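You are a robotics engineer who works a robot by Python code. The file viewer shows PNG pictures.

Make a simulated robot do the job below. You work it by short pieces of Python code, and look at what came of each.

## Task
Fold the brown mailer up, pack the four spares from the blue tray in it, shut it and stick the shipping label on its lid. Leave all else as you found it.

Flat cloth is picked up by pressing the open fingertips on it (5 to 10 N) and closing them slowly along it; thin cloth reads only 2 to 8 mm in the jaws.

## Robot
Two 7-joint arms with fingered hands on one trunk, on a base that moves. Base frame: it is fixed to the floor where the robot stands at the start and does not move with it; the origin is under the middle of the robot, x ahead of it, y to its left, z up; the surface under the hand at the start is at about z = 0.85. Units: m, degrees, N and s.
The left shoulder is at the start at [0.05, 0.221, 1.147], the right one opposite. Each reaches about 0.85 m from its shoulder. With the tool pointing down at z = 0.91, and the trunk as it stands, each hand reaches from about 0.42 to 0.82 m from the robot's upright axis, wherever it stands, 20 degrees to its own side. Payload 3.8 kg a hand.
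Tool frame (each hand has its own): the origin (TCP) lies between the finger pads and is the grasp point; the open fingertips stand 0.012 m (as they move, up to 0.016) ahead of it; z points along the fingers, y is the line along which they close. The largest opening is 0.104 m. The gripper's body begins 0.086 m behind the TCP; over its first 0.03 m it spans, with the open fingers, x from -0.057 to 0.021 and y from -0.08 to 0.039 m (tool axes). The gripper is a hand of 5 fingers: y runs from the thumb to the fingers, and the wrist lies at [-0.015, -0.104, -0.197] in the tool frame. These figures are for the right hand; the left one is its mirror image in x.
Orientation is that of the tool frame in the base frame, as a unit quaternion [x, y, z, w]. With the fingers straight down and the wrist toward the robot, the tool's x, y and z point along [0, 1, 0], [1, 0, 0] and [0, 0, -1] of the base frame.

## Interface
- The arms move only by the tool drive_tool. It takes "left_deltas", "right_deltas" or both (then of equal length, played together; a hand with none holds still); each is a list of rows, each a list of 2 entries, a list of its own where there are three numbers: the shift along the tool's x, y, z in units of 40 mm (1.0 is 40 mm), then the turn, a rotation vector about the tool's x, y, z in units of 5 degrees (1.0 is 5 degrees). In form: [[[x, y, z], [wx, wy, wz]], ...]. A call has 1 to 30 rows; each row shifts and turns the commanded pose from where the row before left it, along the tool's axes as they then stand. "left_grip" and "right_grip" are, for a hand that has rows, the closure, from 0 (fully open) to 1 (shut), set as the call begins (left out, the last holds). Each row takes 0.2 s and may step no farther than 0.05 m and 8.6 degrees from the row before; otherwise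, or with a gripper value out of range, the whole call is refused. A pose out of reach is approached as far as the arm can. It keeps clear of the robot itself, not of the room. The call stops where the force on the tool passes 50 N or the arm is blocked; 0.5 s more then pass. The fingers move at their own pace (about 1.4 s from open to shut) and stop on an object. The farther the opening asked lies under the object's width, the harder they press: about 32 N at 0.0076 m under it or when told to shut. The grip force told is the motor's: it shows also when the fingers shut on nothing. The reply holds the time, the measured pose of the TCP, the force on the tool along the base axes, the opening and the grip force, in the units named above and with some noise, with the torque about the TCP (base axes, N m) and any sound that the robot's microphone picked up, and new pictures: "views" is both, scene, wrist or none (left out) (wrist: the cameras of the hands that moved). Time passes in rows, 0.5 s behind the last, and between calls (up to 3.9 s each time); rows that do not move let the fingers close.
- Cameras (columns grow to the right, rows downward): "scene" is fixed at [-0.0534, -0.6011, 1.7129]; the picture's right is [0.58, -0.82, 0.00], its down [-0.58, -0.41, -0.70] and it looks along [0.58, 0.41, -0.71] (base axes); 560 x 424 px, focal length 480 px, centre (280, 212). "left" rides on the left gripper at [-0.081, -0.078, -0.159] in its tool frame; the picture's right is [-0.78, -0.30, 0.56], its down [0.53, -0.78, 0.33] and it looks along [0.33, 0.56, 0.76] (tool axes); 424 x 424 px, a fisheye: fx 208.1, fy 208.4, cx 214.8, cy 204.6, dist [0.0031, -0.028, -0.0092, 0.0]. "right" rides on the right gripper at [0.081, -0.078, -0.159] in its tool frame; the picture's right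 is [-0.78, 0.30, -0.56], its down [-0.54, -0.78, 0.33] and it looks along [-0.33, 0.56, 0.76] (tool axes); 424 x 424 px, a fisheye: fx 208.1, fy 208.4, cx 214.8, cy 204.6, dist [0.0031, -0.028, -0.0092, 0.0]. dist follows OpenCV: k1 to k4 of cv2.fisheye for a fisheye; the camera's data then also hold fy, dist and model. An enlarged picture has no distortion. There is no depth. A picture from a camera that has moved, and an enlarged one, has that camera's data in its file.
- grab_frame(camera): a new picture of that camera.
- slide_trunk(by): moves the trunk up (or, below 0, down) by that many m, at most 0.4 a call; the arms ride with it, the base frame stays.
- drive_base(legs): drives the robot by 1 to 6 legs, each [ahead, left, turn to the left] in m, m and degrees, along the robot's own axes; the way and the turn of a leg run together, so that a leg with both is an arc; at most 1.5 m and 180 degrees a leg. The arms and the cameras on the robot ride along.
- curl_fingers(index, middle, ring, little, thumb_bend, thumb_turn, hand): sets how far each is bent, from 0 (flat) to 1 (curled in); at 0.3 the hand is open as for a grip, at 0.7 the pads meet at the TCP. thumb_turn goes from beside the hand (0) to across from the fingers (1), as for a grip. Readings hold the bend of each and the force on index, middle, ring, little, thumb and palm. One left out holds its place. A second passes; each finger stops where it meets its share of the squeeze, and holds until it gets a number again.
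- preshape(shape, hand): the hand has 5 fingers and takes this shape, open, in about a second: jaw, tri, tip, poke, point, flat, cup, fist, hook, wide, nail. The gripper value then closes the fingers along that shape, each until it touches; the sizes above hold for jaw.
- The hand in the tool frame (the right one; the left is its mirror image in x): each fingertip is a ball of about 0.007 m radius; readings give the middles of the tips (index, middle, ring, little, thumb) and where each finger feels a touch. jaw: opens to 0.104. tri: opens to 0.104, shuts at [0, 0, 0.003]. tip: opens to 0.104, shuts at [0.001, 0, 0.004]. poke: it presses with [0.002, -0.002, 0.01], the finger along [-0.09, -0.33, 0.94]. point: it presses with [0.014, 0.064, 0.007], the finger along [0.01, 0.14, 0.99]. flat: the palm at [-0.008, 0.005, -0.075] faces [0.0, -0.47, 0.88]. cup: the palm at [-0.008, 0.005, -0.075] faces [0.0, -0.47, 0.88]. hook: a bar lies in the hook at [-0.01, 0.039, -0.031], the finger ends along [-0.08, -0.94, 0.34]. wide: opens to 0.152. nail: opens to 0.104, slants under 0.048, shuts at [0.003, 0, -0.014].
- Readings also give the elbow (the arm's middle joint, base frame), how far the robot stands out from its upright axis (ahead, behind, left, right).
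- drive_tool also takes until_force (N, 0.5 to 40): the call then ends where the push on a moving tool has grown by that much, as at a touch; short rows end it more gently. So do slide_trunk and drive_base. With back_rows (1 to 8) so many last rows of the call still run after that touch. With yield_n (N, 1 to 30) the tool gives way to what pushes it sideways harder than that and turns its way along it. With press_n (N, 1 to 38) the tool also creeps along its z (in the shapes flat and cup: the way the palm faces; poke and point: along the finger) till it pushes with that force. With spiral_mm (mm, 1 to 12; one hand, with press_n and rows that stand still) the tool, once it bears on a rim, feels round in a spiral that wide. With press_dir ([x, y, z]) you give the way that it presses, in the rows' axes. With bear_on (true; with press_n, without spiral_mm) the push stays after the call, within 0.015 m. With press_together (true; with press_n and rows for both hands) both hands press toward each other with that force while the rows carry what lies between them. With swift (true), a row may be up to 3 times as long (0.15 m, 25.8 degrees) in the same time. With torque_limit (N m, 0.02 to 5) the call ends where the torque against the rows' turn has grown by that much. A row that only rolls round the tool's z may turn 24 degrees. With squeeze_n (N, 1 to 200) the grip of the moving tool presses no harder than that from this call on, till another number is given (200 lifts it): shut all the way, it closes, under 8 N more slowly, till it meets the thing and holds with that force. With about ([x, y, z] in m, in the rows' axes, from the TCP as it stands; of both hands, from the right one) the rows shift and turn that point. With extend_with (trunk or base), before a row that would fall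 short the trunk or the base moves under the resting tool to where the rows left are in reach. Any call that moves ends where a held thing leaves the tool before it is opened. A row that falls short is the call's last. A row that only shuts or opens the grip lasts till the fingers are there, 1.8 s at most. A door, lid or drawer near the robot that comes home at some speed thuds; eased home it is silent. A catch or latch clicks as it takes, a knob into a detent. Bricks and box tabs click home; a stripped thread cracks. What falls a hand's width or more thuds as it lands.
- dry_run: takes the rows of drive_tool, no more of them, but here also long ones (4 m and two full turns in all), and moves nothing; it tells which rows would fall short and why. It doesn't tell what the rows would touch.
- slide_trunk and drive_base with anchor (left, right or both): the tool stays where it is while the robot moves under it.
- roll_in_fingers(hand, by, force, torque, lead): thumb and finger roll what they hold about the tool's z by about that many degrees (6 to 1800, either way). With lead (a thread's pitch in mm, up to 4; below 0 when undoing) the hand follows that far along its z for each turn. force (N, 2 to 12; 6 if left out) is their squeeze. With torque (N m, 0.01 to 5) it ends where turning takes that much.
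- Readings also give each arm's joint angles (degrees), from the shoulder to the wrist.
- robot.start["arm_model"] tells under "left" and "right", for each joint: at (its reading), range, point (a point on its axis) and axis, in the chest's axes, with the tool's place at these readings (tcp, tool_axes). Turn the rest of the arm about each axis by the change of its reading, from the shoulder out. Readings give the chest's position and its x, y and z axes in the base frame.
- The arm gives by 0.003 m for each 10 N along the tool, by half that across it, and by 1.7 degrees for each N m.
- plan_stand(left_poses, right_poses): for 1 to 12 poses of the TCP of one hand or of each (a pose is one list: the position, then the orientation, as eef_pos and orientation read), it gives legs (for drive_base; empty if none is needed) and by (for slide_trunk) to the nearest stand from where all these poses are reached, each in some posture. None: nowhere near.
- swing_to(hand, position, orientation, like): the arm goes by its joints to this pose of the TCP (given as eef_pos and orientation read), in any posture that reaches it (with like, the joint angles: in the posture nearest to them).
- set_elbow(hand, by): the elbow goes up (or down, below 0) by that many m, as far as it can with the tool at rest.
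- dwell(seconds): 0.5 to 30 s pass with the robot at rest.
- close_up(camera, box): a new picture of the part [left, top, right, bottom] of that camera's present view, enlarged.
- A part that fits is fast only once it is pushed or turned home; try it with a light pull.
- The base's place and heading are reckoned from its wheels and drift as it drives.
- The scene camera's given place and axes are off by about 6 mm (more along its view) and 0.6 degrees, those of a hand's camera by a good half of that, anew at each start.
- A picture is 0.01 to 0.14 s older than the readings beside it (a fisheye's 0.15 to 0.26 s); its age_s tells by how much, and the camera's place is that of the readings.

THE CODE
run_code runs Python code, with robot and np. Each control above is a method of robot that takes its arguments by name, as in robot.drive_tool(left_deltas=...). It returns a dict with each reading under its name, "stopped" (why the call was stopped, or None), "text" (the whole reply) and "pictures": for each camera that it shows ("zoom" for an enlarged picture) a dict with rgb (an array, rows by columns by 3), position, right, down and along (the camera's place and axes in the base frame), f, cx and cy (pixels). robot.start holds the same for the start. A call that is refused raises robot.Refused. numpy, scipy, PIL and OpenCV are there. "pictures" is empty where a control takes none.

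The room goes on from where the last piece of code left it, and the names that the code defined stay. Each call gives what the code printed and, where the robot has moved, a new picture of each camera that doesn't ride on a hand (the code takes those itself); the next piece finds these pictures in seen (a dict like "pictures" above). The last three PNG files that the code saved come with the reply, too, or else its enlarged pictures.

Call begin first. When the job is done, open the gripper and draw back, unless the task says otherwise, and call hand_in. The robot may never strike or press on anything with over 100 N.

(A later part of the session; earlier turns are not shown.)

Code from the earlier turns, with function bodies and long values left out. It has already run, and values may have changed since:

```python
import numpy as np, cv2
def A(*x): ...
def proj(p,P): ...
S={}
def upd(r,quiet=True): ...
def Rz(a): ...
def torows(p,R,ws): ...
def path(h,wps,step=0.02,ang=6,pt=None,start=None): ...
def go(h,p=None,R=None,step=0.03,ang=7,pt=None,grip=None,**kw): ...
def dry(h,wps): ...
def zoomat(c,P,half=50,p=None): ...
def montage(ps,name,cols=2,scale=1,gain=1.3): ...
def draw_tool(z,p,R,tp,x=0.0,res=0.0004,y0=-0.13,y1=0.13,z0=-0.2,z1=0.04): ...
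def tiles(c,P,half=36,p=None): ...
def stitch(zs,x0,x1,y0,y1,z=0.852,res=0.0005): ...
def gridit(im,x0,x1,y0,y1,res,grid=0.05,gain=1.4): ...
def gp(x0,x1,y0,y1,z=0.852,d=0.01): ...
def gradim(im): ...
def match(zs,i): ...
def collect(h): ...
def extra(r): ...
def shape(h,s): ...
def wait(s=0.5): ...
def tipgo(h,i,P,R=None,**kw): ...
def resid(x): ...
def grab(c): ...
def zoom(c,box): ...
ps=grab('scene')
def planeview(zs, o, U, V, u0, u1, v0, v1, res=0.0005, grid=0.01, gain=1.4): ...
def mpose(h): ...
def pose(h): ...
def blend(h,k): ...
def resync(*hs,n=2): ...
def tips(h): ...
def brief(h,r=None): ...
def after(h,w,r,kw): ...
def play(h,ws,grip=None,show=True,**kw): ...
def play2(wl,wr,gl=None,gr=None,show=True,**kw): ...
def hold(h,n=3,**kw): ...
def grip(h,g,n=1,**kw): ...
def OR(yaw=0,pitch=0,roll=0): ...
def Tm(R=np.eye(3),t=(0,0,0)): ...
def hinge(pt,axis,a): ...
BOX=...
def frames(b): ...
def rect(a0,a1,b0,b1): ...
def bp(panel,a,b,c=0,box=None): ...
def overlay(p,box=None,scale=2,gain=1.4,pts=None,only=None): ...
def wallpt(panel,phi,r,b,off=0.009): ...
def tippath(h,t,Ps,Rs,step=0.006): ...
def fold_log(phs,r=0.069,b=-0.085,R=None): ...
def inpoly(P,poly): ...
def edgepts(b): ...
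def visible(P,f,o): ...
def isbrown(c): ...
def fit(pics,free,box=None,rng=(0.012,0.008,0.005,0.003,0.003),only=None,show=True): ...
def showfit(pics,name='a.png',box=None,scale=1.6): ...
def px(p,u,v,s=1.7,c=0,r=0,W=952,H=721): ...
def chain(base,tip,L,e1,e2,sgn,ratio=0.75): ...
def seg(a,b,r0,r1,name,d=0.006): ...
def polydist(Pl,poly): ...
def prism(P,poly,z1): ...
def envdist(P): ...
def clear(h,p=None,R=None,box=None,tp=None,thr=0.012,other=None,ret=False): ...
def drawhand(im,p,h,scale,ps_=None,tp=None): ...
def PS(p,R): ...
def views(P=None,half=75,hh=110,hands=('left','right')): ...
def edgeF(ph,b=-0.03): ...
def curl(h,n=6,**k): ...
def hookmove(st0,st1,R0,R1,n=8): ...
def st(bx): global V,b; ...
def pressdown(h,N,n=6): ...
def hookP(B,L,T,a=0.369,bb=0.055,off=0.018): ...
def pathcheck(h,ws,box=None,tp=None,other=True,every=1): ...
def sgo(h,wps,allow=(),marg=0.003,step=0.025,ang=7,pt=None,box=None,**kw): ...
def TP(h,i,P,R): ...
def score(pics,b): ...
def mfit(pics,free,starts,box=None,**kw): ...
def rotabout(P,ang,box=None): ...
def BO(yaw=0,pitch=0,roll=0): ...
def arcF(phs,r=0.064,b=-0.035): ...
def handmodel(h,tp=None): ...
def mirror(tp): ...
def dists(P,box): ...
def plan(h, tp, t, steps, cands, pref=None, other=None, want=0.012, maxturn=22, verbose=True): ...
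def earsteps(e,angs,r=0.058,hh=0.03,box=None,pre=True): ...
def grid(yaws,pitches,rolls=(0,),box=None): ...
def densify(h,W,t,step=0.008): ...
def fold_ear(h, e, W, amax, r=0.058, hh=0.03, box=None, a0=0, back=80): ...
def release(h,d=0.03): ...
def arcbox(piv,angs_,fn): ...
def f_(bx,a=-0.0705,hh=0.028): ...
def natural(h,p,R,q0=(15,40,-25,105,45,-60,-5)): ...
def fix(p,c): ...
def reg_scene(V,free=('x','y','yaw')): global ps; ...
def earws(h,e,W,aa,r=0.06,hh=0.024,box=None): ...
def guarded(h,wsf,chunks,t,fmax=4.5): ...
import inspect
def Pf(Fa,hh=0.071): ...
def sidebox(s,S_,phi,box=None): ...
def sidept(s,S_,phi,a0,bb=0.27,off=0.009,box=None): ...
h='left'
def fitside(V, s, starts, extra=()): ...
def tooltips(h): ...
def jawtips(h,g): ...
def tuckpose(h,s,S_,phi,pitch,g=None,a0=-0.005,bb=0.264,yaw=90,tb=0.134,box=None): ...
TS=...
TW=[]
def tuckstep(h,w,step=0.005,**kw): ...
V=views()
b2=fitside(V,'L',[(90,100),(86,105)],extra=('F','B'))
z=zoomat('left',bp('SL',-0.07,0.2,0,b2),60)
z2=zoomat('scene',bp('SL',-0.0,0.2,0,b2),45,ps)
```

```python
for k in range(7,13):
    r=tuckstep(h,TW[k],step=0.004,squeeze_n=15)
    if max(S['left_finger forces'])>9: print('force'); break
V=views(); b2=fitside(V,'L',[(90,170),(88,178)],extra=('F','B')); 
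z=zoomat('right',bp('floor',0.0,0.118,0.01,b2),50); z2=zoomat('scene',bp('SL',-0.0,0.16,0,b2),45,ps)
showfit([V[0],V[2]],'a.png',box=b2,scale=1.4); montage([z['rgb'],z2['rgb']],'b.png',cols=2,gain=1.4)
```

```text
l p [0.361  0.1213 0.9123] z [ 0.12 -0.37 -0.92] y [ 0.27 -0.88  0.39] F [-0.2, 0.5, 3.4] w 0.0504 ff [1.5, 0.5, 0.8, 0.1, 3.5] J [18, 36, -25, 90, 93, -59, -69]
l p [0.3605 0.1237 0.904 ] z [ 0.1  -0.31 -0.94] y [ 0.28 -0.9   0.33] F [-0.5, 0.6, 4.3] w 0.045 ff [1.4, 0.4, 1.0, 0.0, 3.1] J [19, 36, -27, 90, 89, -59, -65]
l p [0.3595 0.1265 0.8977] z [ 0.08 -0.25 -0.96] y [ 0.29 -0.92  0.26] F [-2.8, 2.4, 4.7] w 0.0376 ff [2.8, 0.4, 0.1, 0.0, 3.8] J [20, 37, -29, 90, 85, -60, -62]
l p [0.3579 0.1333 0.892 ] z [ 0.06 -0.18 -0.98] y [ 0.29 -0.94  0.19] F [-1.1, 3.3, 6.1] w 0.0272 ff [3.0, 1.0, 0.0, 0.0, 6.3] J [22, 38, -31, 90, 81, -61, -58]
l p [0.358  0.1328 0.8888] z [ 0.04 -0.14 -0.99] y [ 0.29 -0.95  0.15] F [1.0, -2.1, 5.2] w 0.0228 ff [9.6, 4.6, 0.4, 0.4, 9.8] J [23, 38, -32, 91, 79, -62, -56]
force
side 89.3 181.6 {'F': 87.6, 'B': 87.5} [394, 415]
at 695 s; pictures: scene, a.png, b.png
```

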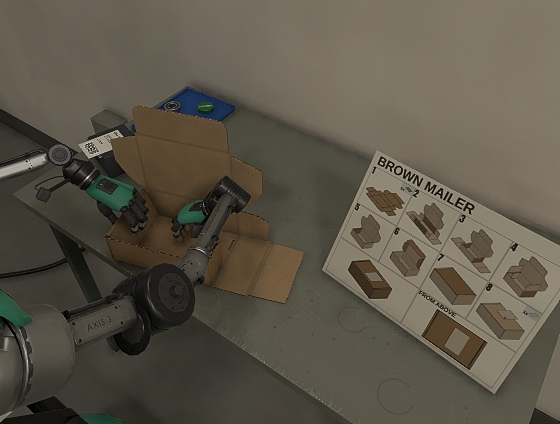

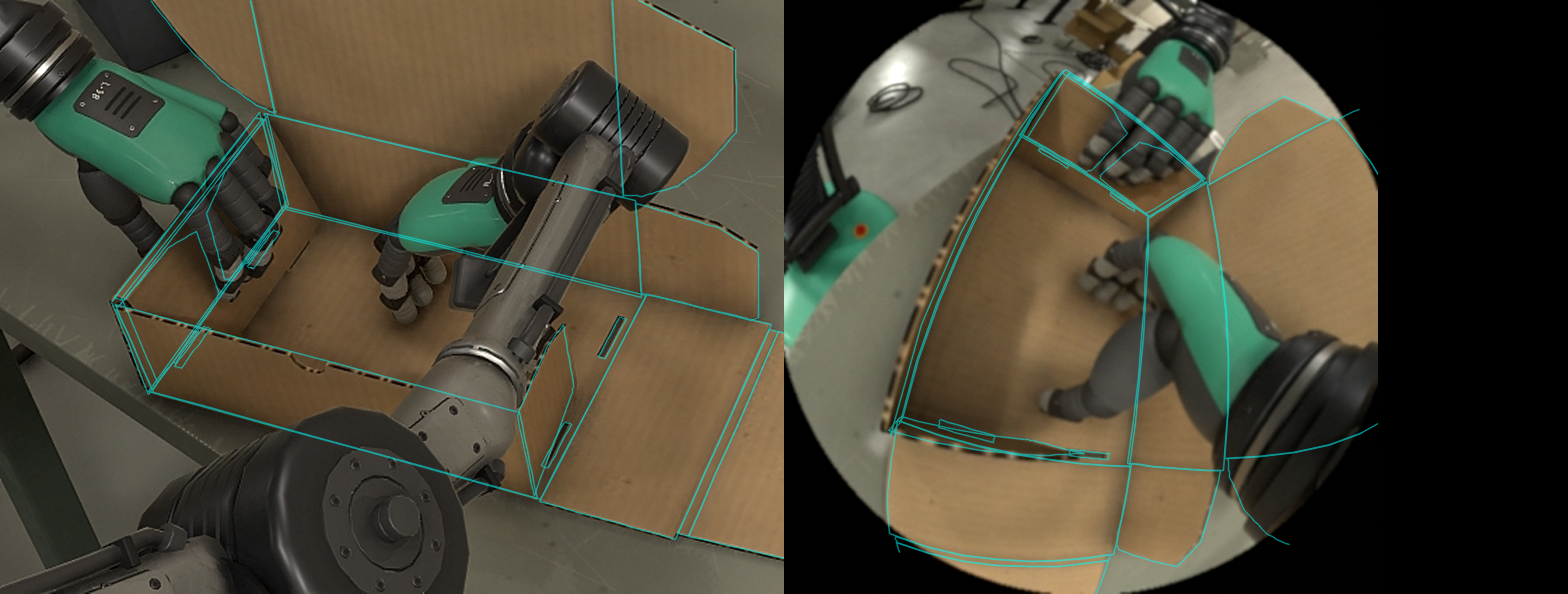

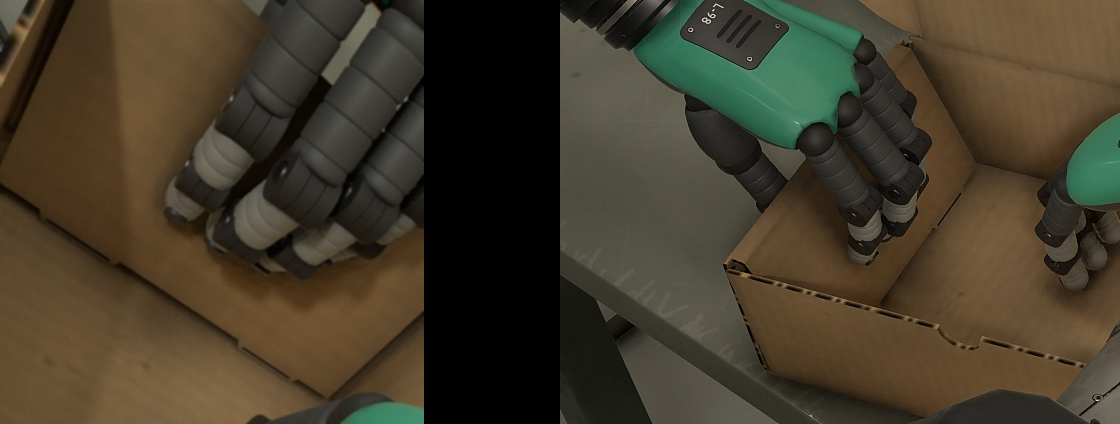

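```python
b2=sidebox('L',90,162); b2.update(F=87.6,B=87.5)
z=zoomat('scene',bp('SL',-0.08,0.2,0,b2),12,ps); z2=zoomat('right',bp('SL',-0.075,0.2,0,b2),25); z3=zoomat('left',bp('SL',-0.08,0.2,0,b2),30)
z4=zoomat('right',bp('floor',0.0,0.1,0.0,b2),45)
montage([z['rgb'],z2['rgb'],z3['rgb'],overlay(z4,b2,1)],'b.png',cols=2,gain=1.4)
f0=np.linalg.inv(frames(BOX)['floor'])
for u,v in [(45,218),(118,262),(240,347),(297,382)]:
    pass
print(np.round((f0[:3,:3]@tips('left').T).T+f0[:3,3],4)); print(S['left_grip force'] if 'left_grip force' in S else [k for k in S if k.startswith('left')])
```

```text
[[-0.0205  0.097   0.0346]
 [-0.0043  0.0965  0.0359]
 [ 0.0121  0.0959  0.0386]
 [ 0.027   0.1014  0.051 ]
 [-0.0153  0.131   0.0321]]
['left_eef_pos', 'left_orientation', 'left_force', 'left_wrist_torque', 'left_grip_width', 'left_grip_force', 'left_shape', 'left_bend', 'left_finger forces', 'left_fingertips', 'left_joint angles', 'left_elbow', "left joints allow a turn about the tool's z of", 'left_mean force', 'left_touch', 'left_still pressing with']
at 695 s; pictures: b.png
```

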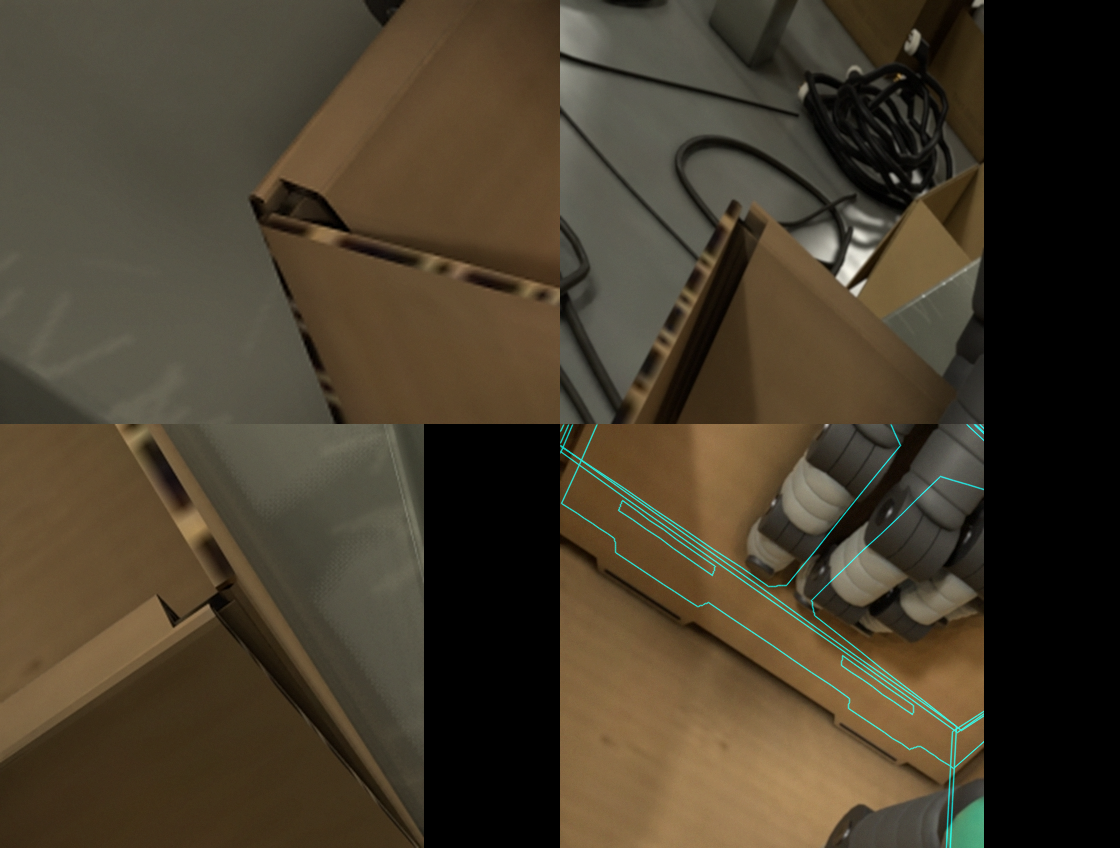

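```python
Pq=bp('floor',0.045,0.088,0.002)
za=zoomat('scene',Pq,16,ps); zb=zoomat('right',Pq,22); zc=zoomat('right',bp('floor',-0.045,0.088,0.002),22)
def marks(z,pts,scale=2):
    im=cv2.resize(np.clip(z['rgb']*1.7,0,255).astype(np.uint8),None,fx=scale,fy=scale,interpolation=cv2.INTER_CUBIC)
    for P,c in pts:
        u,v=proj(z,P); cv2.circle(im,(int((u+0.5)*scale),int((v+0.5)*scale)),2,c,-1)
    return im
pts=[(bp('floor',a_,b_,0),(0,255,255)) for a_ in (-0.056,-0.029,0.029,0.056) for b_ in (0.07,0.08,0.09,0.1)]
montage([marks(za,pts,1.5),marks(zb,pts,1.5),marks(zc,pts,1.5)],'b.png',cols=2,gain=1)
```

```text
at 695 s; pictures: b.png
```

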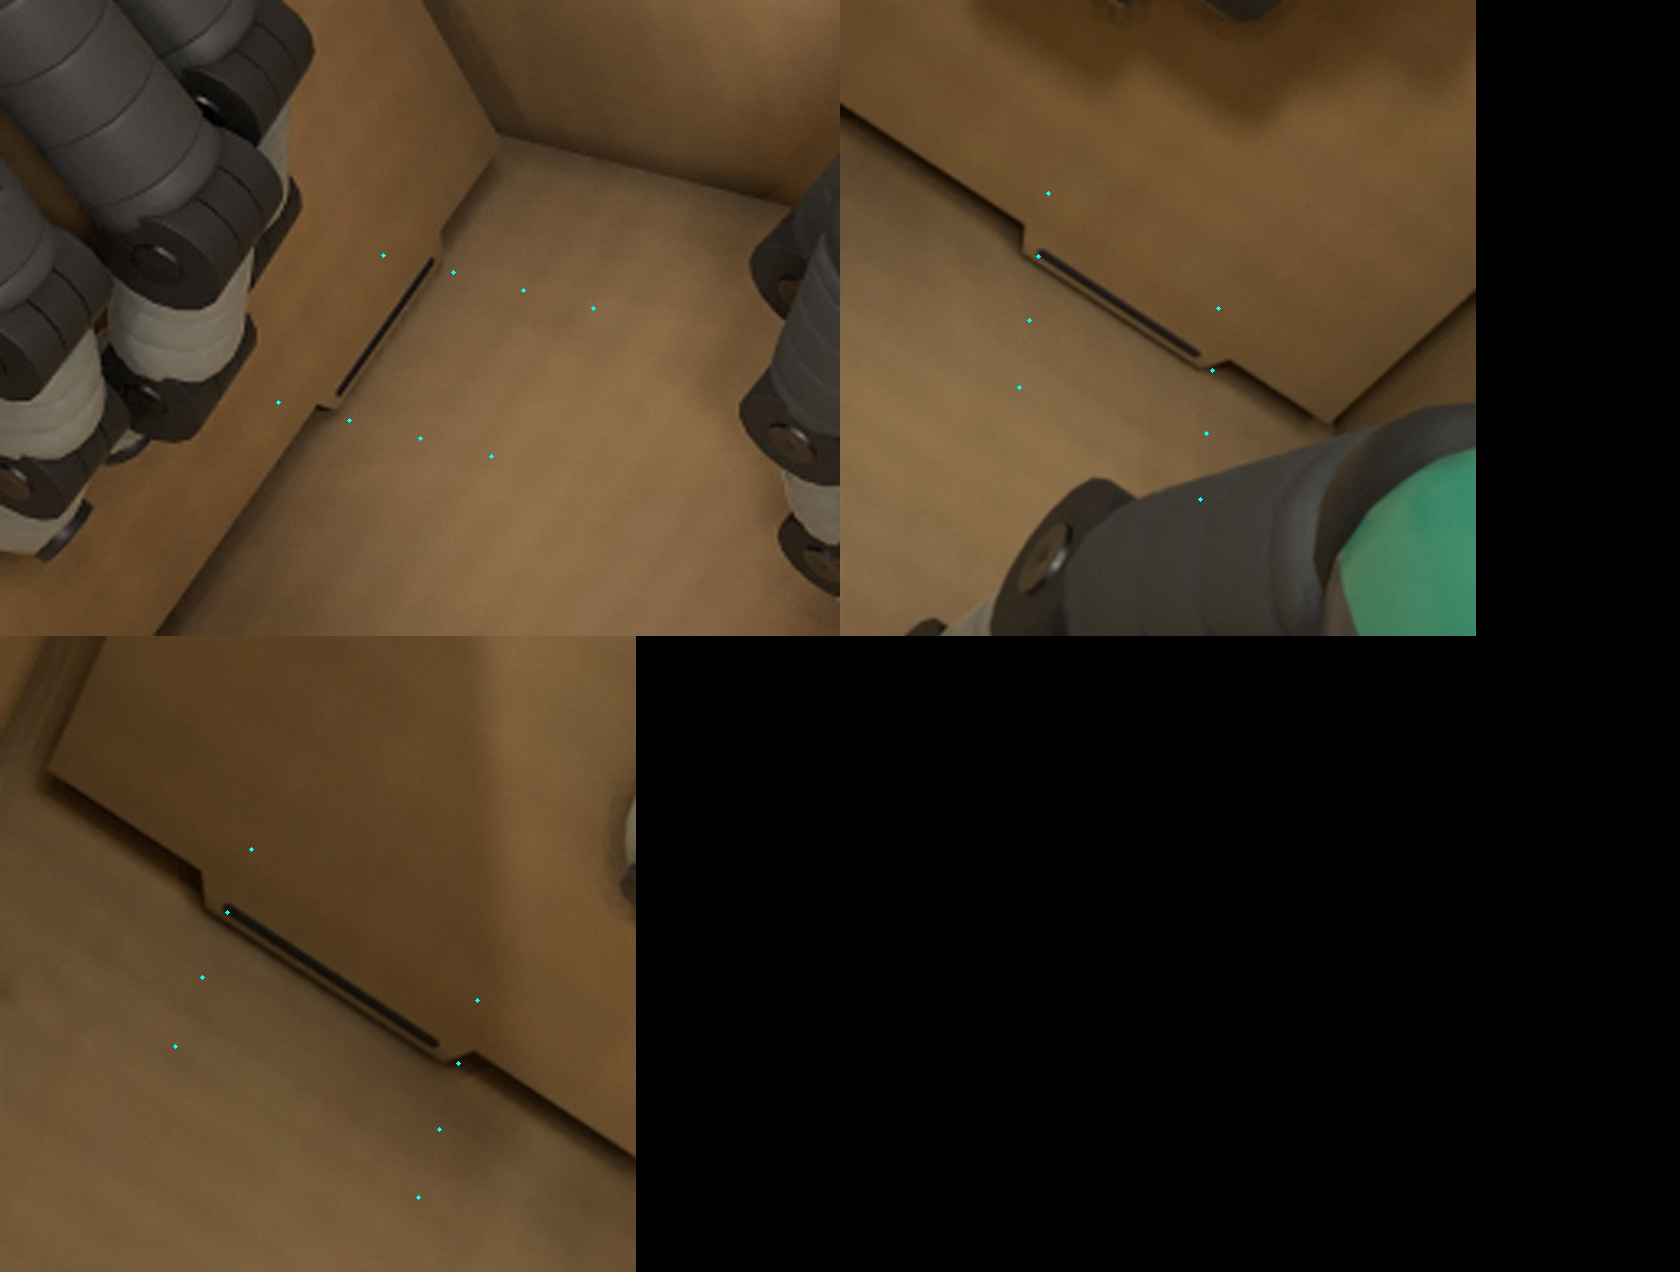

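```python
def boxtips(h,box=None):
    f0=np.linalg.inv(frames(BOX if box is None else box)['floor']); return (f0[:3,:3]@tips(h).T).T+f0[:3,3]
Rb=Rz(BOX['yaw'])
for g,db,dz in [(0.88,0.001,0.002),(0.94,0.002,0.001),(1.0,0.002,0.001)]:
    p,R=pose(h); r=tuckstep(h,(p+Rb@A(0,db,dz),R,g),squeeze_n=30)
    print('   tips b',np.round(boxtips(h)[:,1],4),'z',np.round(boxtips(h)[[0,4],2],4),'gf',S['left_grip_force'],'RF',S['right_force'])
    if S['left_grip_width']<0.011: break
z=zoomat('scene',bp('SL',-0.08,0.2,0,b2),12,ps); z4=zoomat('right',bp('floor',0.0,0.1,0.0,b2),45)
montage([z['rgb'],marks(z4,pts,1)],'b.png',cols=2,gain=1.2)
```

```text
l p [0.3565 0.1339 0.8894] z [ 0.04 -0.14 -0.99] y [ 0.29 -0.95  0.14] F [3.7, -3.0, 2.4] w 0.0199 ff [16.5, 7.5, 2.3, 0.7, 22.0] J [23, 38, -32, 91, 79, -62, -56]
   tips b [0.1004 0.0988 0.1    0.1034 0.1317] z [0.0356 0.0336] gf 30.2 RF [-1.1, -1.6, 23.5]
l p [0.3577 0.1343 0.8899] z [ 0.04 -0.14 -0.99] y [ 0.29 -0.95  0.15] F [5.4, -7.3, 0.2] w 0.0189 ff [17.6, 8.3, 3.1, 1.4, 21.2] J [23, 38, -32, 91, 80, -62, -57]
   tips b [0.1011 0.0988 0.0996 0.1042 0.1317] z [0.0362 0.0341] gf 30.7 RF [-2.5, -1.1, 22.1]
l p [0.3581 0.1336 0.8897] z [ 0.04 -0.14 -0.99] y [ 0.29 -0.95  0.15] F [7.1, -7.0, -0.2] w 0.0192 ff [17.4, 8.3, 2.9, 1.4, 20.5] J [23, 39, -33, 91, 80, -62, -56]
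   tips b [0.1003 0.0981 0.0988 0.1034 0.1309] z [0.036  0.0339] gf 30.1 RF [-2.2, -0.7, 22.1]
at 697 s; pictures: scene, b.png
```

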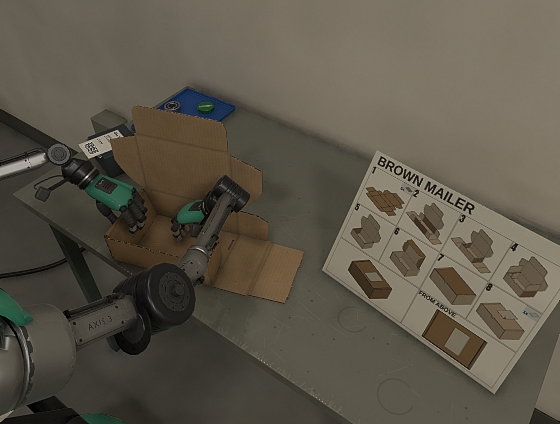

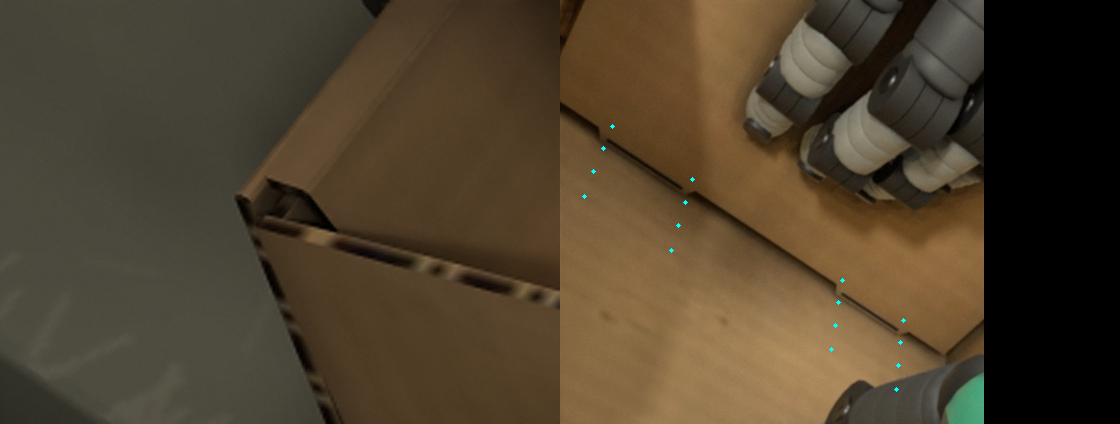

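```python
r=robot.dwell(seconds=0.6); upd(r); print(r['text'])
print(np.round(boxtips('left'),4))
```

```text
time_s: 697.5
left_eef_pos: [0.3581, 0.1336, 0.8898]
left_orientation: [0.986, 0.147, 0.012, 0.072]
left_force: [6.6, -7.4, -0.2]
left_mean force: [6.31, -7.76, 0.1]
left_wrist_torque: [-0.12, -0.05, 0.0]
left_grip_width: 0.0192
left_grip_force: 29.8
left_shape: jaw
left_bend: [0.62, 0.62, 0.62, 0.66, 0.63, 1.0]
left_finger forces: [17.1, 8.2, 3.1, 1.4, 20.3, 0.0]
left_fingertips: [[-0.0088, 0.0166, 0.0036], [0.0104, 0.0189, 0.0023], [0.0269, 0.0183, 0.0003], [0.0418, 0.0154, -0.0119], [0.0005, -0.0141, 0.0013]]
left_touch: [[-0.0073, 0.0129, 0.0038], [0.0104, 0.0135, 0.0038], [0.0264, 0.0126, 0.0008], [0.0419, 0.0108, -0.0105], [-0.0005, -0.0095, 0.0018]]
left_joint angles: [23.4, 38.8, -33.0, 91.1, 80.2, -61.6, -56.4]
left_elbow: [0.0299, 0.3913, 1.0865]
right_eef_pos: [0.4328, -0.0096, 0.8642]
right_orientation: [-0.069, 0.998, 0.005, 0.004]
right_force: [-3.5, 0.5, 23.1]
right_mean force: [-2.88, 0.29, 22.49]
right_still pressing with: 22
right_wrist_torque: [0.27, 0.01, 0.09]
right_grip_width: 0.0767
right_grip_force: 0.1
right_shape: jaw
right_bend: [0.4, 0.4, 0.4, 0.4, 0.4, 0.99]
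right_finger forces: [0.0, 14.4, 0.1, 0.0, 8.3, 0.0]
right_fingertips: [[0.0051, 0.0462, 0.0031], [-0.0106, 0.0461, 0.0042], [-0.0268, 0.0471, 0.0011], [-0.0427, 0.0485, -0.0135], [-0.0007, -0.0467, 0.0027]]
right_touch: [-, [-0.0081, 0.0473, 0.0117], -, -, [0.0039, -0.0514, 0.0113]]
right_joint angles: [53.6, 4.5, -46.3, 38.8, 75.5, -73.3, -83.4]
right_elbow: [0.1616, -0.2229, 1.133]
trunk travel left (down, up): [-0.368, 0.089]
robot x, y, heading: [-0.0984, 0.0021, -0.0]
stands out: [0.607, 0.358, 0.47, 0.303]
chest position: [-0.1254, -0.0004, 1.2984]
chest axes: [[0.9998, -0.0009, -0.0206], [0.001, 1.0, 0.0009], [0.0206, -0.0009, 0.9998]]
[[-0.0235  0.1003  0.0361]
 [-0.0043  0.0981  0.0378]
 [ 0.0122  0.0988  0.0397]
 [ 0.0271  0.1034  0.0514]
 [-0.014   0.1309  0.034 ]]
at 698 s; pictures: scene
```

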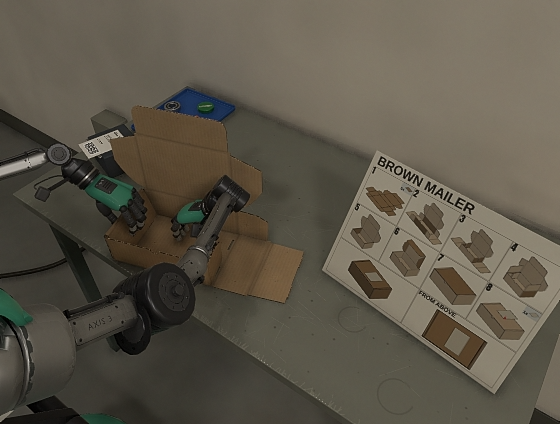

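```python
p,R=pose(h); pm,Rm=mpose(h); print(np.round(p-pm,4))
r=tuckstep(h,(pm+Rb@A(0,-0.004,0),R,0.66),squeeze_n=200); hold(h,2)
print(np.round(boxtips(h),4))
V=views(); b2=sidebox('L',90,155); b2.update(F=87.6,B=87.5); b2=fit(V,['x','y','yaw','B','F','L'],box=b2,show=False,rng=(0.007,0.004,0.003)); print({k:round(v,4) for k,v in b2.items()})
BOX.update(b2); Rb=Rz(BOX['yaw'])
for pi_ in (0,6,12):
  for phi in (158,180):
    p,R,g=tuckpose('left','L',90,phi,pi_,None,bb=0.279,tb=0.132)
    print(pi_,phi,round(g,2),np.round(p,3),clear('left',p,R,box=sidebox('L',90,phi),tp=jawtips('left',g),other=pose('right'),thr=0.012))
showfit([V[0],V[2]],'a.png',scale=1.4)
```

```text
[-0.0029  0.0045 -0.0002]
l p [0.3581 0.1314 0.8912] z [ 0.04 -0.13 -0.99] y [ 0.29 -0.95  0.14] F [0.1, -0.6, 1.0] w 0.0381 ff [0.0, 0.2, 0.5, 0.0, 0.0] J [24, 38, -34, 91, 79, -62, -56]
l p [0.3582 0.131  0.8909] z [ 0.04 -0.14 -0.99] y [ 0.29 -0.95  0.14] F [0.0, -1.2, 0.3] w 0.0376 ff [1.3, 0.1, 0.0, 0.0, 0.1] J [24, 38, -34, 91, 79, -62, -56]
[[-0.0213  0.0883  0.0381]
 [-0.0055  0.0876  0.0381]
 [ 0.0119  0.0887  0.0417]
 [ 0.0275  0.0889  0.054 ]
 [-0.0148  0.1386  0.0314]]
{'x': 0.4055, 'y': 0.0269, 'yaw': 17.4666, 'z': 0.8525, 'pitch': 0, 'roll': 0, 'F': 88.5911, 'B': 86.9013, 'L': -0.6612, 'T': 1, 'FL': 91.0453, 'FR': 95.6504, 'BL': 89.9026, 'BR': 0, 'SL': 90, 'SR': 0, 'PL': 77.5, 'PR': 0, 'IL': 77.5, 'IR': 0, 'DL': 0, 'DR': 0}
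0 158 0.71 [0.358 0.126 0.879] FL:th3 2,th1 8,th2 9 | SL:th3 -1,th1 3,th2 6 | PL:th1 3,th2 6 | IL:idx3 0,mid3 0,ring3 2,lit3 8
0 180 0.94 [0.354 0.138 0.869] table:idx3 8,mid3 8,th3 9 | floor:idx3 6,mid3 6,th3 8,ring3 10 | BL:ring3 4,lit3 6,mid3 7 | FL:mid3 2,th3 2,idx3 2,idx2 10 | SL:th3 -1,mid3 6,idx3 6,ring3 7 | PL:th1 8,palm 10 | IL:mid3 0,idx3 0,ring3 0,lit3 2
6 158 0.71 [0.357 0.126 0.876] FL:th3 2,th2 11 | SL:th3 -1,th2 8,th1 8 | PL:th1 8 | IL:idx3 0,mid3 0,ring3 2,lit3 6
6 180 0.94 [0.354 0.138 0.868] table:th3 7,idx3 8,mid3 8 | floor:idx3 6,mid3 6,th3 6,ring3 10 | BL:ring3 4,lit3 4,mid3 7,lit1 12 | FL:mid3 2,th3 2,idx3 2,idx2 9 | SL:th3 -1,mid3 6,idx3 6,ring3 6 | PL:lit1 6,palm 8,idx1 9,ring1 12 | IL:mid3 0,idx3 0,ring3 0,lit3 0
12 158 0.7 [0.357 0.127 0.874] table:th3 8 | floor:th3 8 | FL:th3 2 | SL:th3 -1,th2 10 | IL:idx3 0,mid3 0,ring3 1,lit3 5
12 180 0.94 [0.354 0.138 0.867] table:th3 5,idx3 8,mid3 8 | floor:th3 4,idx3 6,mid3 6,ring3 10 | BL:lit3 2,ring3 3,lit1 6,mid3 7 | FL:mid3 2,th3 2,idx3 2,idx1 6 | SL:th3 -1,lit3 5,lit1 5,ring3 6 | PL:lit1 -1,idx1 2,ring1 5,palm 8 | IL:lit3 -1,lit1 -1,ring3 0,mid3 0
at 700 s; pictures: scene, a.png
```

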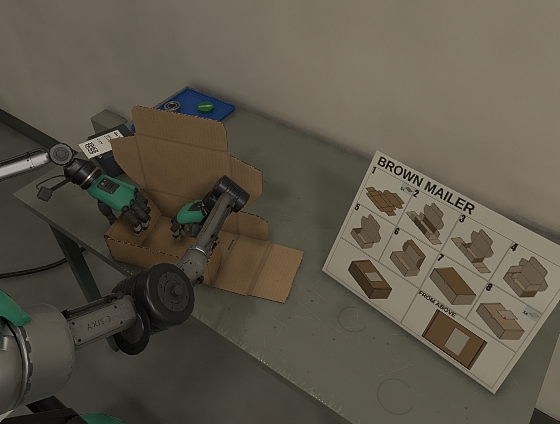

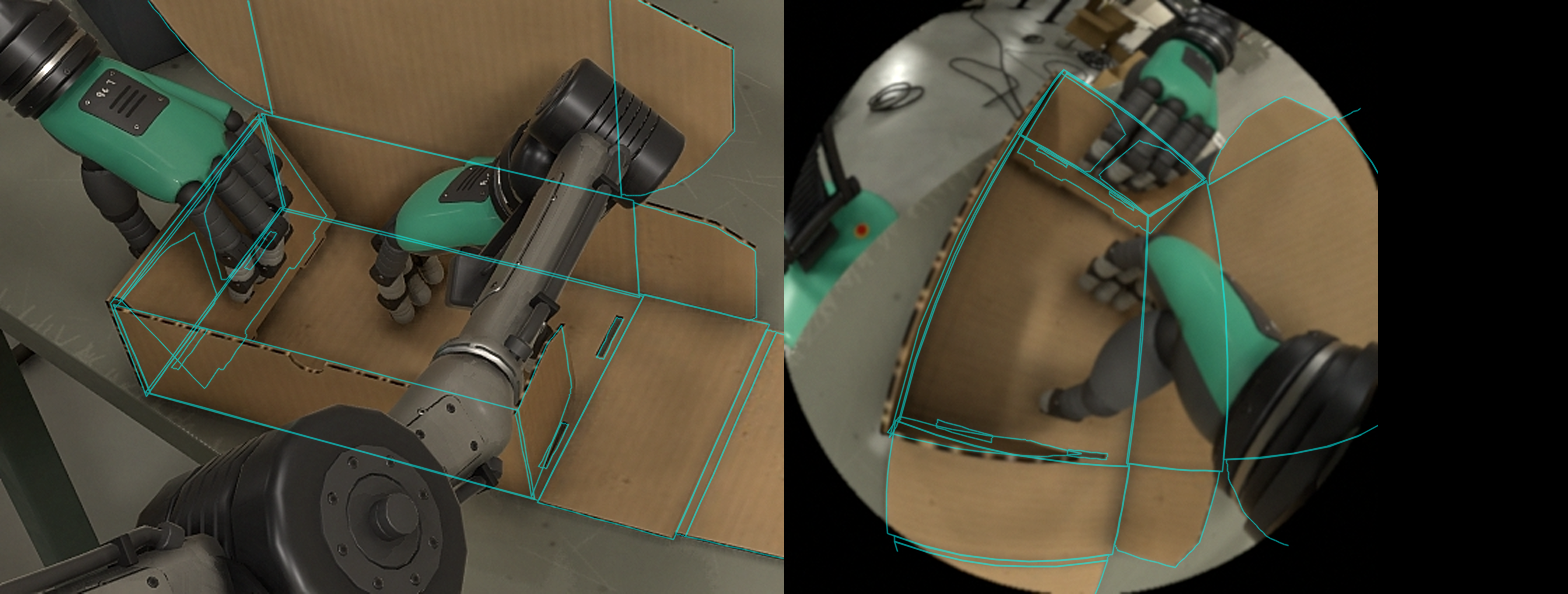

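```python
w=tuckpose('left','L',90,154,4,None,bb=0.281,tb=0.134,a0=0.0)
print(np.round(w[0],4),w[2])
tuckstep(h,(w[0],w[1],0.62)); tuckstep(h,w); print(np.round(boxtips(h),4))
def pinchloop(h,s,gs,dz=0.0005,n=None):
    sg=1 if s=='L' else -1
    for g in gs:
        p,R=pose(h); bt=boxtips(h); Fb=Rb.T@A(S[h+'_force'])
        w0=S[h+'_grip_width']
        # keep the thumb on the wall: shift by lateral load
        db=np.clip(sg*Fb[1]*0.0003,-0.002,0.002)+0.0012
        r=tuckstep(h,(p+Rb@A(0,sg*db,dz),R,g))
        bt=boxtips(h); print('   g',g,'tips b',np.round(bt[:,1],4),'z',np.round(bt[[0,4],2],4),'gf',S[h+'_grip_force'],'Fb',np.round(Rb.T@A(S[h+'_force']),1), [l for l in r['text'].split('\n') if 'sound' in l or 'heard' in l or 'click' in l])
        if S[h+'_grip_width']<0.010: break
pinchloop(h,'L',[0.74,0.8,0.86,0.93])
z=zoomat('scene',bp('SL',-0.08,0.2,0),12,ps); z4=zoomat('right',bp('floor',0.0,0.1,0.0),45)
pts=[(bp('floor',a_,b_,0),(0,255,255)) for a_ in (-0.056,-0.029,0.029,0.056) for b_ in (0.08,0.09,0.1,0.11)]
montage([z['rgb'],marks(z4,pts,1)],'b.png',cols=2,gain=1.2)
```

```text
[0.3627 0.1263 0.8775] 0.6402706295098273
l p [0.3631 0.1265 0.8776] z [ 0.02 -0.07 -1.  ] y [ 0.3  -0.95  0.07] F [0.3, -1.2, 0.1] w 0.0409 ff [0.4, 0.2, 0.0, 0.1, 0.0] J [27, 36, -36, 88, 75, -62, -53]
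l p [0.363  0.1265 0.8776] z [ 0.02 -0.07 -1.  ] y [ 0.3  -0.95  0.07] F [0.3, -1.1, -0.3] w 0.0369 ff [0.3, 0.3, 0.0, 0.0, 0.1] J [27, 36, -36, 88, 74, -62, -53]
[[-0.0169  0.0818  0.0228]
 [ 0.0007  0.0814  0.0229]
 [ 0.0156  0.0819  0.0271]
 [ 0.031   0.0798  0.0397]
 [-0.0108  0.1347  0.0198]]
l p [0.3626 0.1309 0.8772] z [ 0.02 -0.07 -1.  ] y [ 0.3  -0.95  0.07] F [-2.9, 8.3, -1.0] w 0.0239 ff [8.4, 3.7, 0.5, 0.0, 21.5] J [27, 36, -36, 88, 75, -63, -53]
   g 0.74 tips b [0.0941 0.094  0.0939 0.0931 0.1305] z [0.0226 0.0213] gf 13.3 Fb [-0.3  8.8 -1. ] []
l p [0.3616 0.1301 0.8773] z [ 0.02 -0.07 -1.  ] y [ 0.3  -0.95  0.07] F [-1.6, 3.5, -1.2] w 0.0228 ff [6.5, 3.3, 1.6, 0.0, 15.6] J [26, 36, -36, 89, 75, -63, -53]
   g 0.8 tips b [0.0936 0.0933 0.0952 0.0929 0.13  ] z [0.0227 0.0214] gf 14.0 Fb [-0.5  3.8 -1.2] []
l p [0.3609 0.1349 0.8767] z [ 0.02 -0.06 -1.  ] y [ 0.3  -0.95  0.07] F [-2.5, 7.0, -2.4] w 0.017 ff [10.5, 4.8, 1.1, 0.0, 23.3] J [26, 37, -36, 89, 75, -63, -53]
   g 0.86 tips b [0.1045 0.1048 0.1031 0.1012 0.1285] z [0.0225 0.0218] gf 21.9 Fb [-0.3  7.4 -2.4] []
l p [0.3584 0.1387 0.8769] z [ 0.02 -0.06 -1.  ] y [ 0.3  -0.95  0.06] F [-1.0, 6.2, -4.2] w 0.01 ff [10.5, 5.5, 0.8, 0.4, 23.9] J [26, 37, -36, 89, 75, -63, -53]
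   g 0.93 tips b [0.1122 0.1102 0.1096 0.1108 0.1289] z [0.0232 0.0232] gf 22.9 Fb [ 0.9  6.2 -4.2] []
at 706 s; pictures: scene, b.png
```

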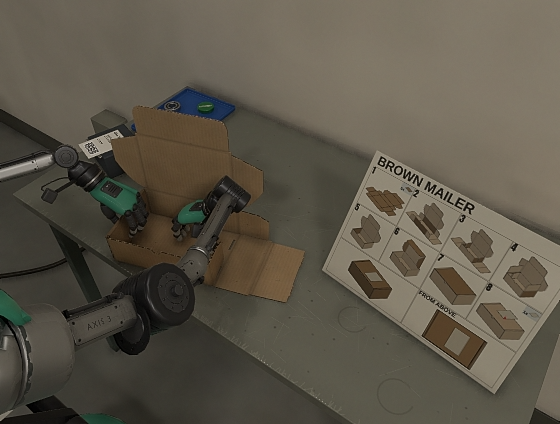

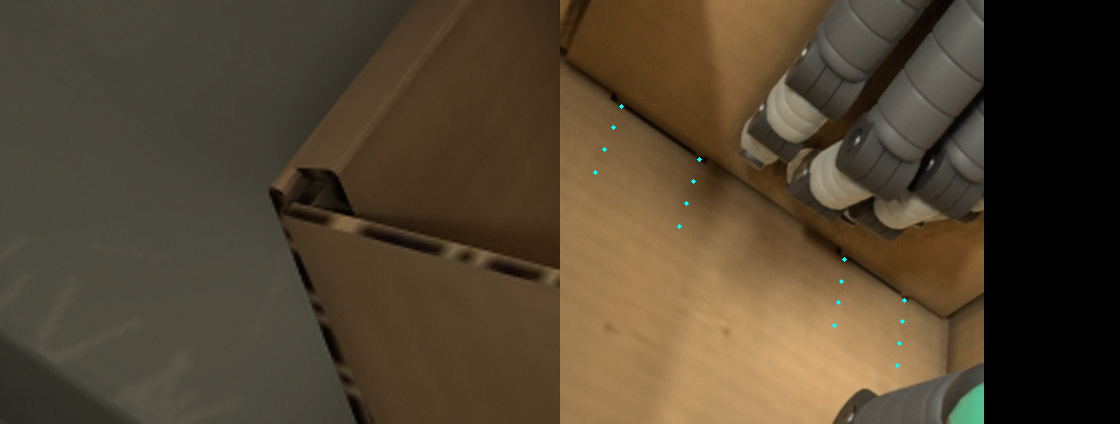

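```python
p,R=pose(h)
r=tuckstep(h,(p+Rb@A(0,0.003,-0.001),R,1.0)); print([l for l in r['text'].split('\n') if 'sound' in l or 'heard' in l or 'click' in l], [k for k in r if 'sound' in k])
r=hold(h,3); print(np.round(boxtips(h),4), S['left_grip_force'])
z=zoomat('scene',bp('SL',-0.08,0.2,0),12,ps); z4=zoomat('right',bp('floor',0.0,0.115,0.0),45); z5=zoomat('scene',bp('floor',0.03,0.11,0.01),25,ps)
montage([z['rgb'],marks(z4,pts,1),z5['rgb']],'b.png',cols=2,gain=1.2)
```

```text
>> heard: click, click, click, click
l p [0.3589 0.1386 0.8773] z [ 0.02 -0.07 -1.  ] y [ 0.29 -0.95  0.07] F [-0.9, 1.4, -1.6] w 0.0072 ff [12.2, 7.5, 3.1, 2.4, 26.4] J [26, 38, -36, 89, 76, -63, -54]
['heard: click, click, click, click'] []
l p [0.3589 0.1386 0.8773] z [ 0.02 -0.07 -1.  ] y [ 0.29 -0.95  0.07] F [-1.4, 0.4, -2.9] w 0.0072 ff [12.2, 7.5, 3.1, 2.5, 26.7] J [26, 38, -36, 89, 76, -63, -54]
[[-0.0162  0.1111  0.0222]
 [-0.0009  0.1106  0.0227]
 [ 0.0157  0.111   0.0256]
 [ 0.0314  0.1109  0.0378]
 [-0.0113  0.1298  0.0222]] 31.9
at 708 s; pictures: scene, b.png
```

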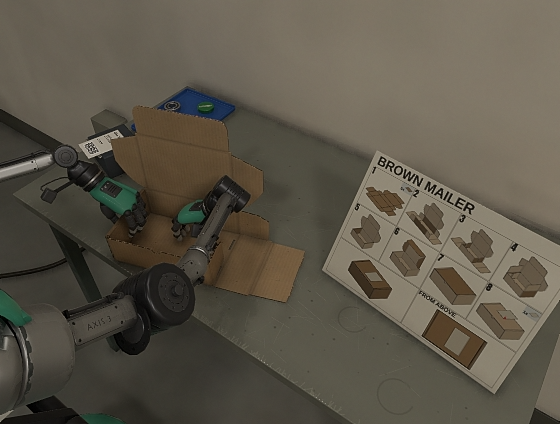

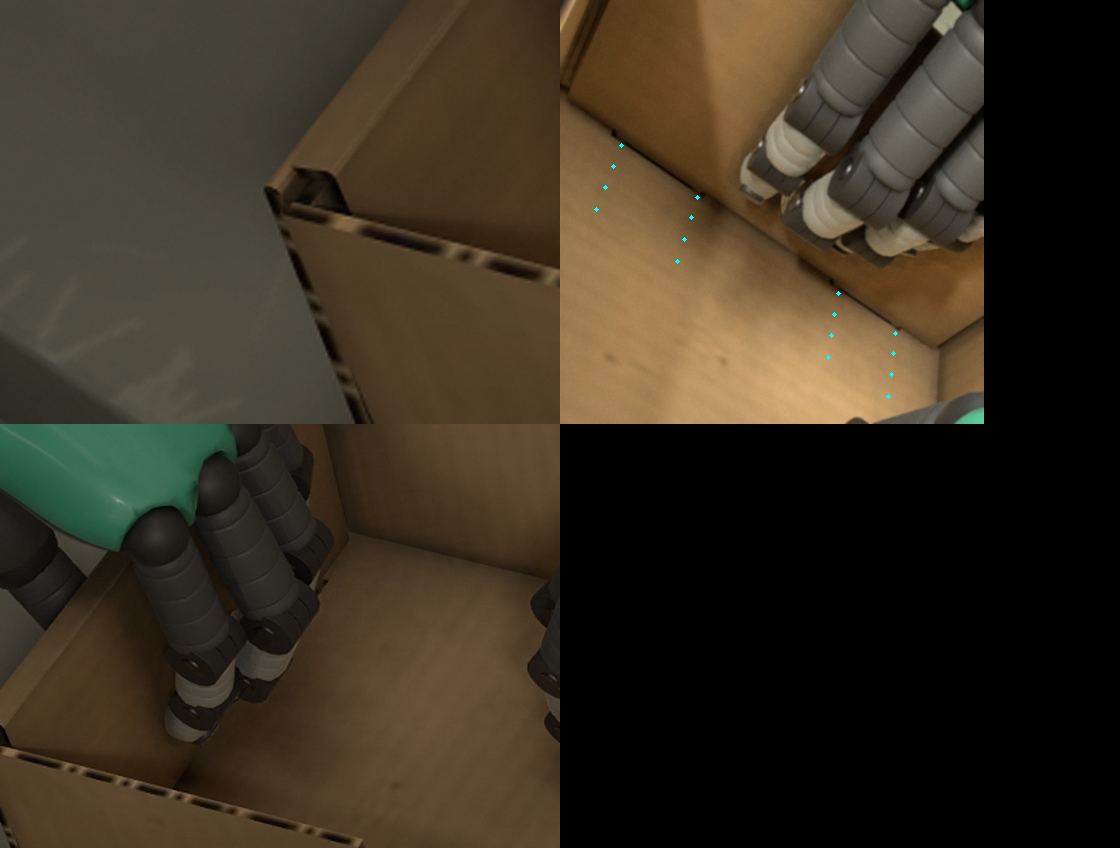

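```python
p,R=pose(h)
r=tuckstep(h,(p+Rb@A(0,-0.001,0),R,0.8)); r=tuckstep(h,(p+Rb@A(0,-0.003,0),R,0.6))
p,R=pose(h); go(h,p+A(0,0,0.09),R,step=0.015); wait()
BOX.update(SL=90,PL=90,IL=90,FL=90,BL=90)
V=views(); BOX.update(fit(V,['x','y','yaw','B','F','L','FR','BR'],box=BOX,show=False,rng=(0.007,0.004,0.003))); print({k:round(v,4) for k,v in BOX.items()})
z4=zoomat('right',bp('floor',0.0,0.115,0.02),50); z5=zoomat('scene',bp('floor',0.01,0.11,0.03),30,ps); z6=zoomat('left',bp('floor',0,0.12,0.05),80)
montage([z4['rgb'],z5['rgb'],z6['rgb']],'b.png',cols=3,gain=1.3); showfit([V[0],V[2]],'a.png',scale=1.4)
```

```text
>> heard: click, click
l p [0.3607 0.1353 0.8777] z [ 0.02 -0.07 -1.  ] y [ 0.3  -0.95  0.07] F [1.0, -0.1, -0.1] w 0.0167 ff [0.0, 0.1, 0.0, 0.1, 0.1] J [26, 37, -36, 89, 76, -63, -53]
l p [0.3599 0.1354 0.8767] z [ 0.02 -0.07 -1.  ] y [ 0.3  -0.95  0.07] F [0.4, 0.4, 0.4] w 0.0418 ff [0.1, 0.0, 0.0, 0.0, 0.0] J [26, 37, -36, 89, 76, -63, -53]
l p [0.361  0.1378 0.969 ] z [ 0.02 -0.07 -1.  ] y [ 0.3  -0.95  0.07] F [0.8, 0.3, -0.7] w 0.0421 ff [0.0, 0.0, 0.0, 0.1, 0.1] J [31, 41, -33, 99, 77, -71, -43]
{'x': 0.4058, 'y': 0.0243, 'yaw': 17.7506, 'z': 0.8525, 'pitch': 0, 'roll': 0, 'F': 89.5535, 'B': 85.9876, 'L': 0.226, 'T': 1, 'FL': 90, 'FR': 95.8588, 'BL': 90, 'BR': 0.1341, 'SL': 90, 'SR': 0, 'PL': 90, 'PR': 0, 'IL': 90, 'IR': 0, 'DL': 0, 'DR': 0}
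at 712 s; pictures: scene, b.png, a.png
```

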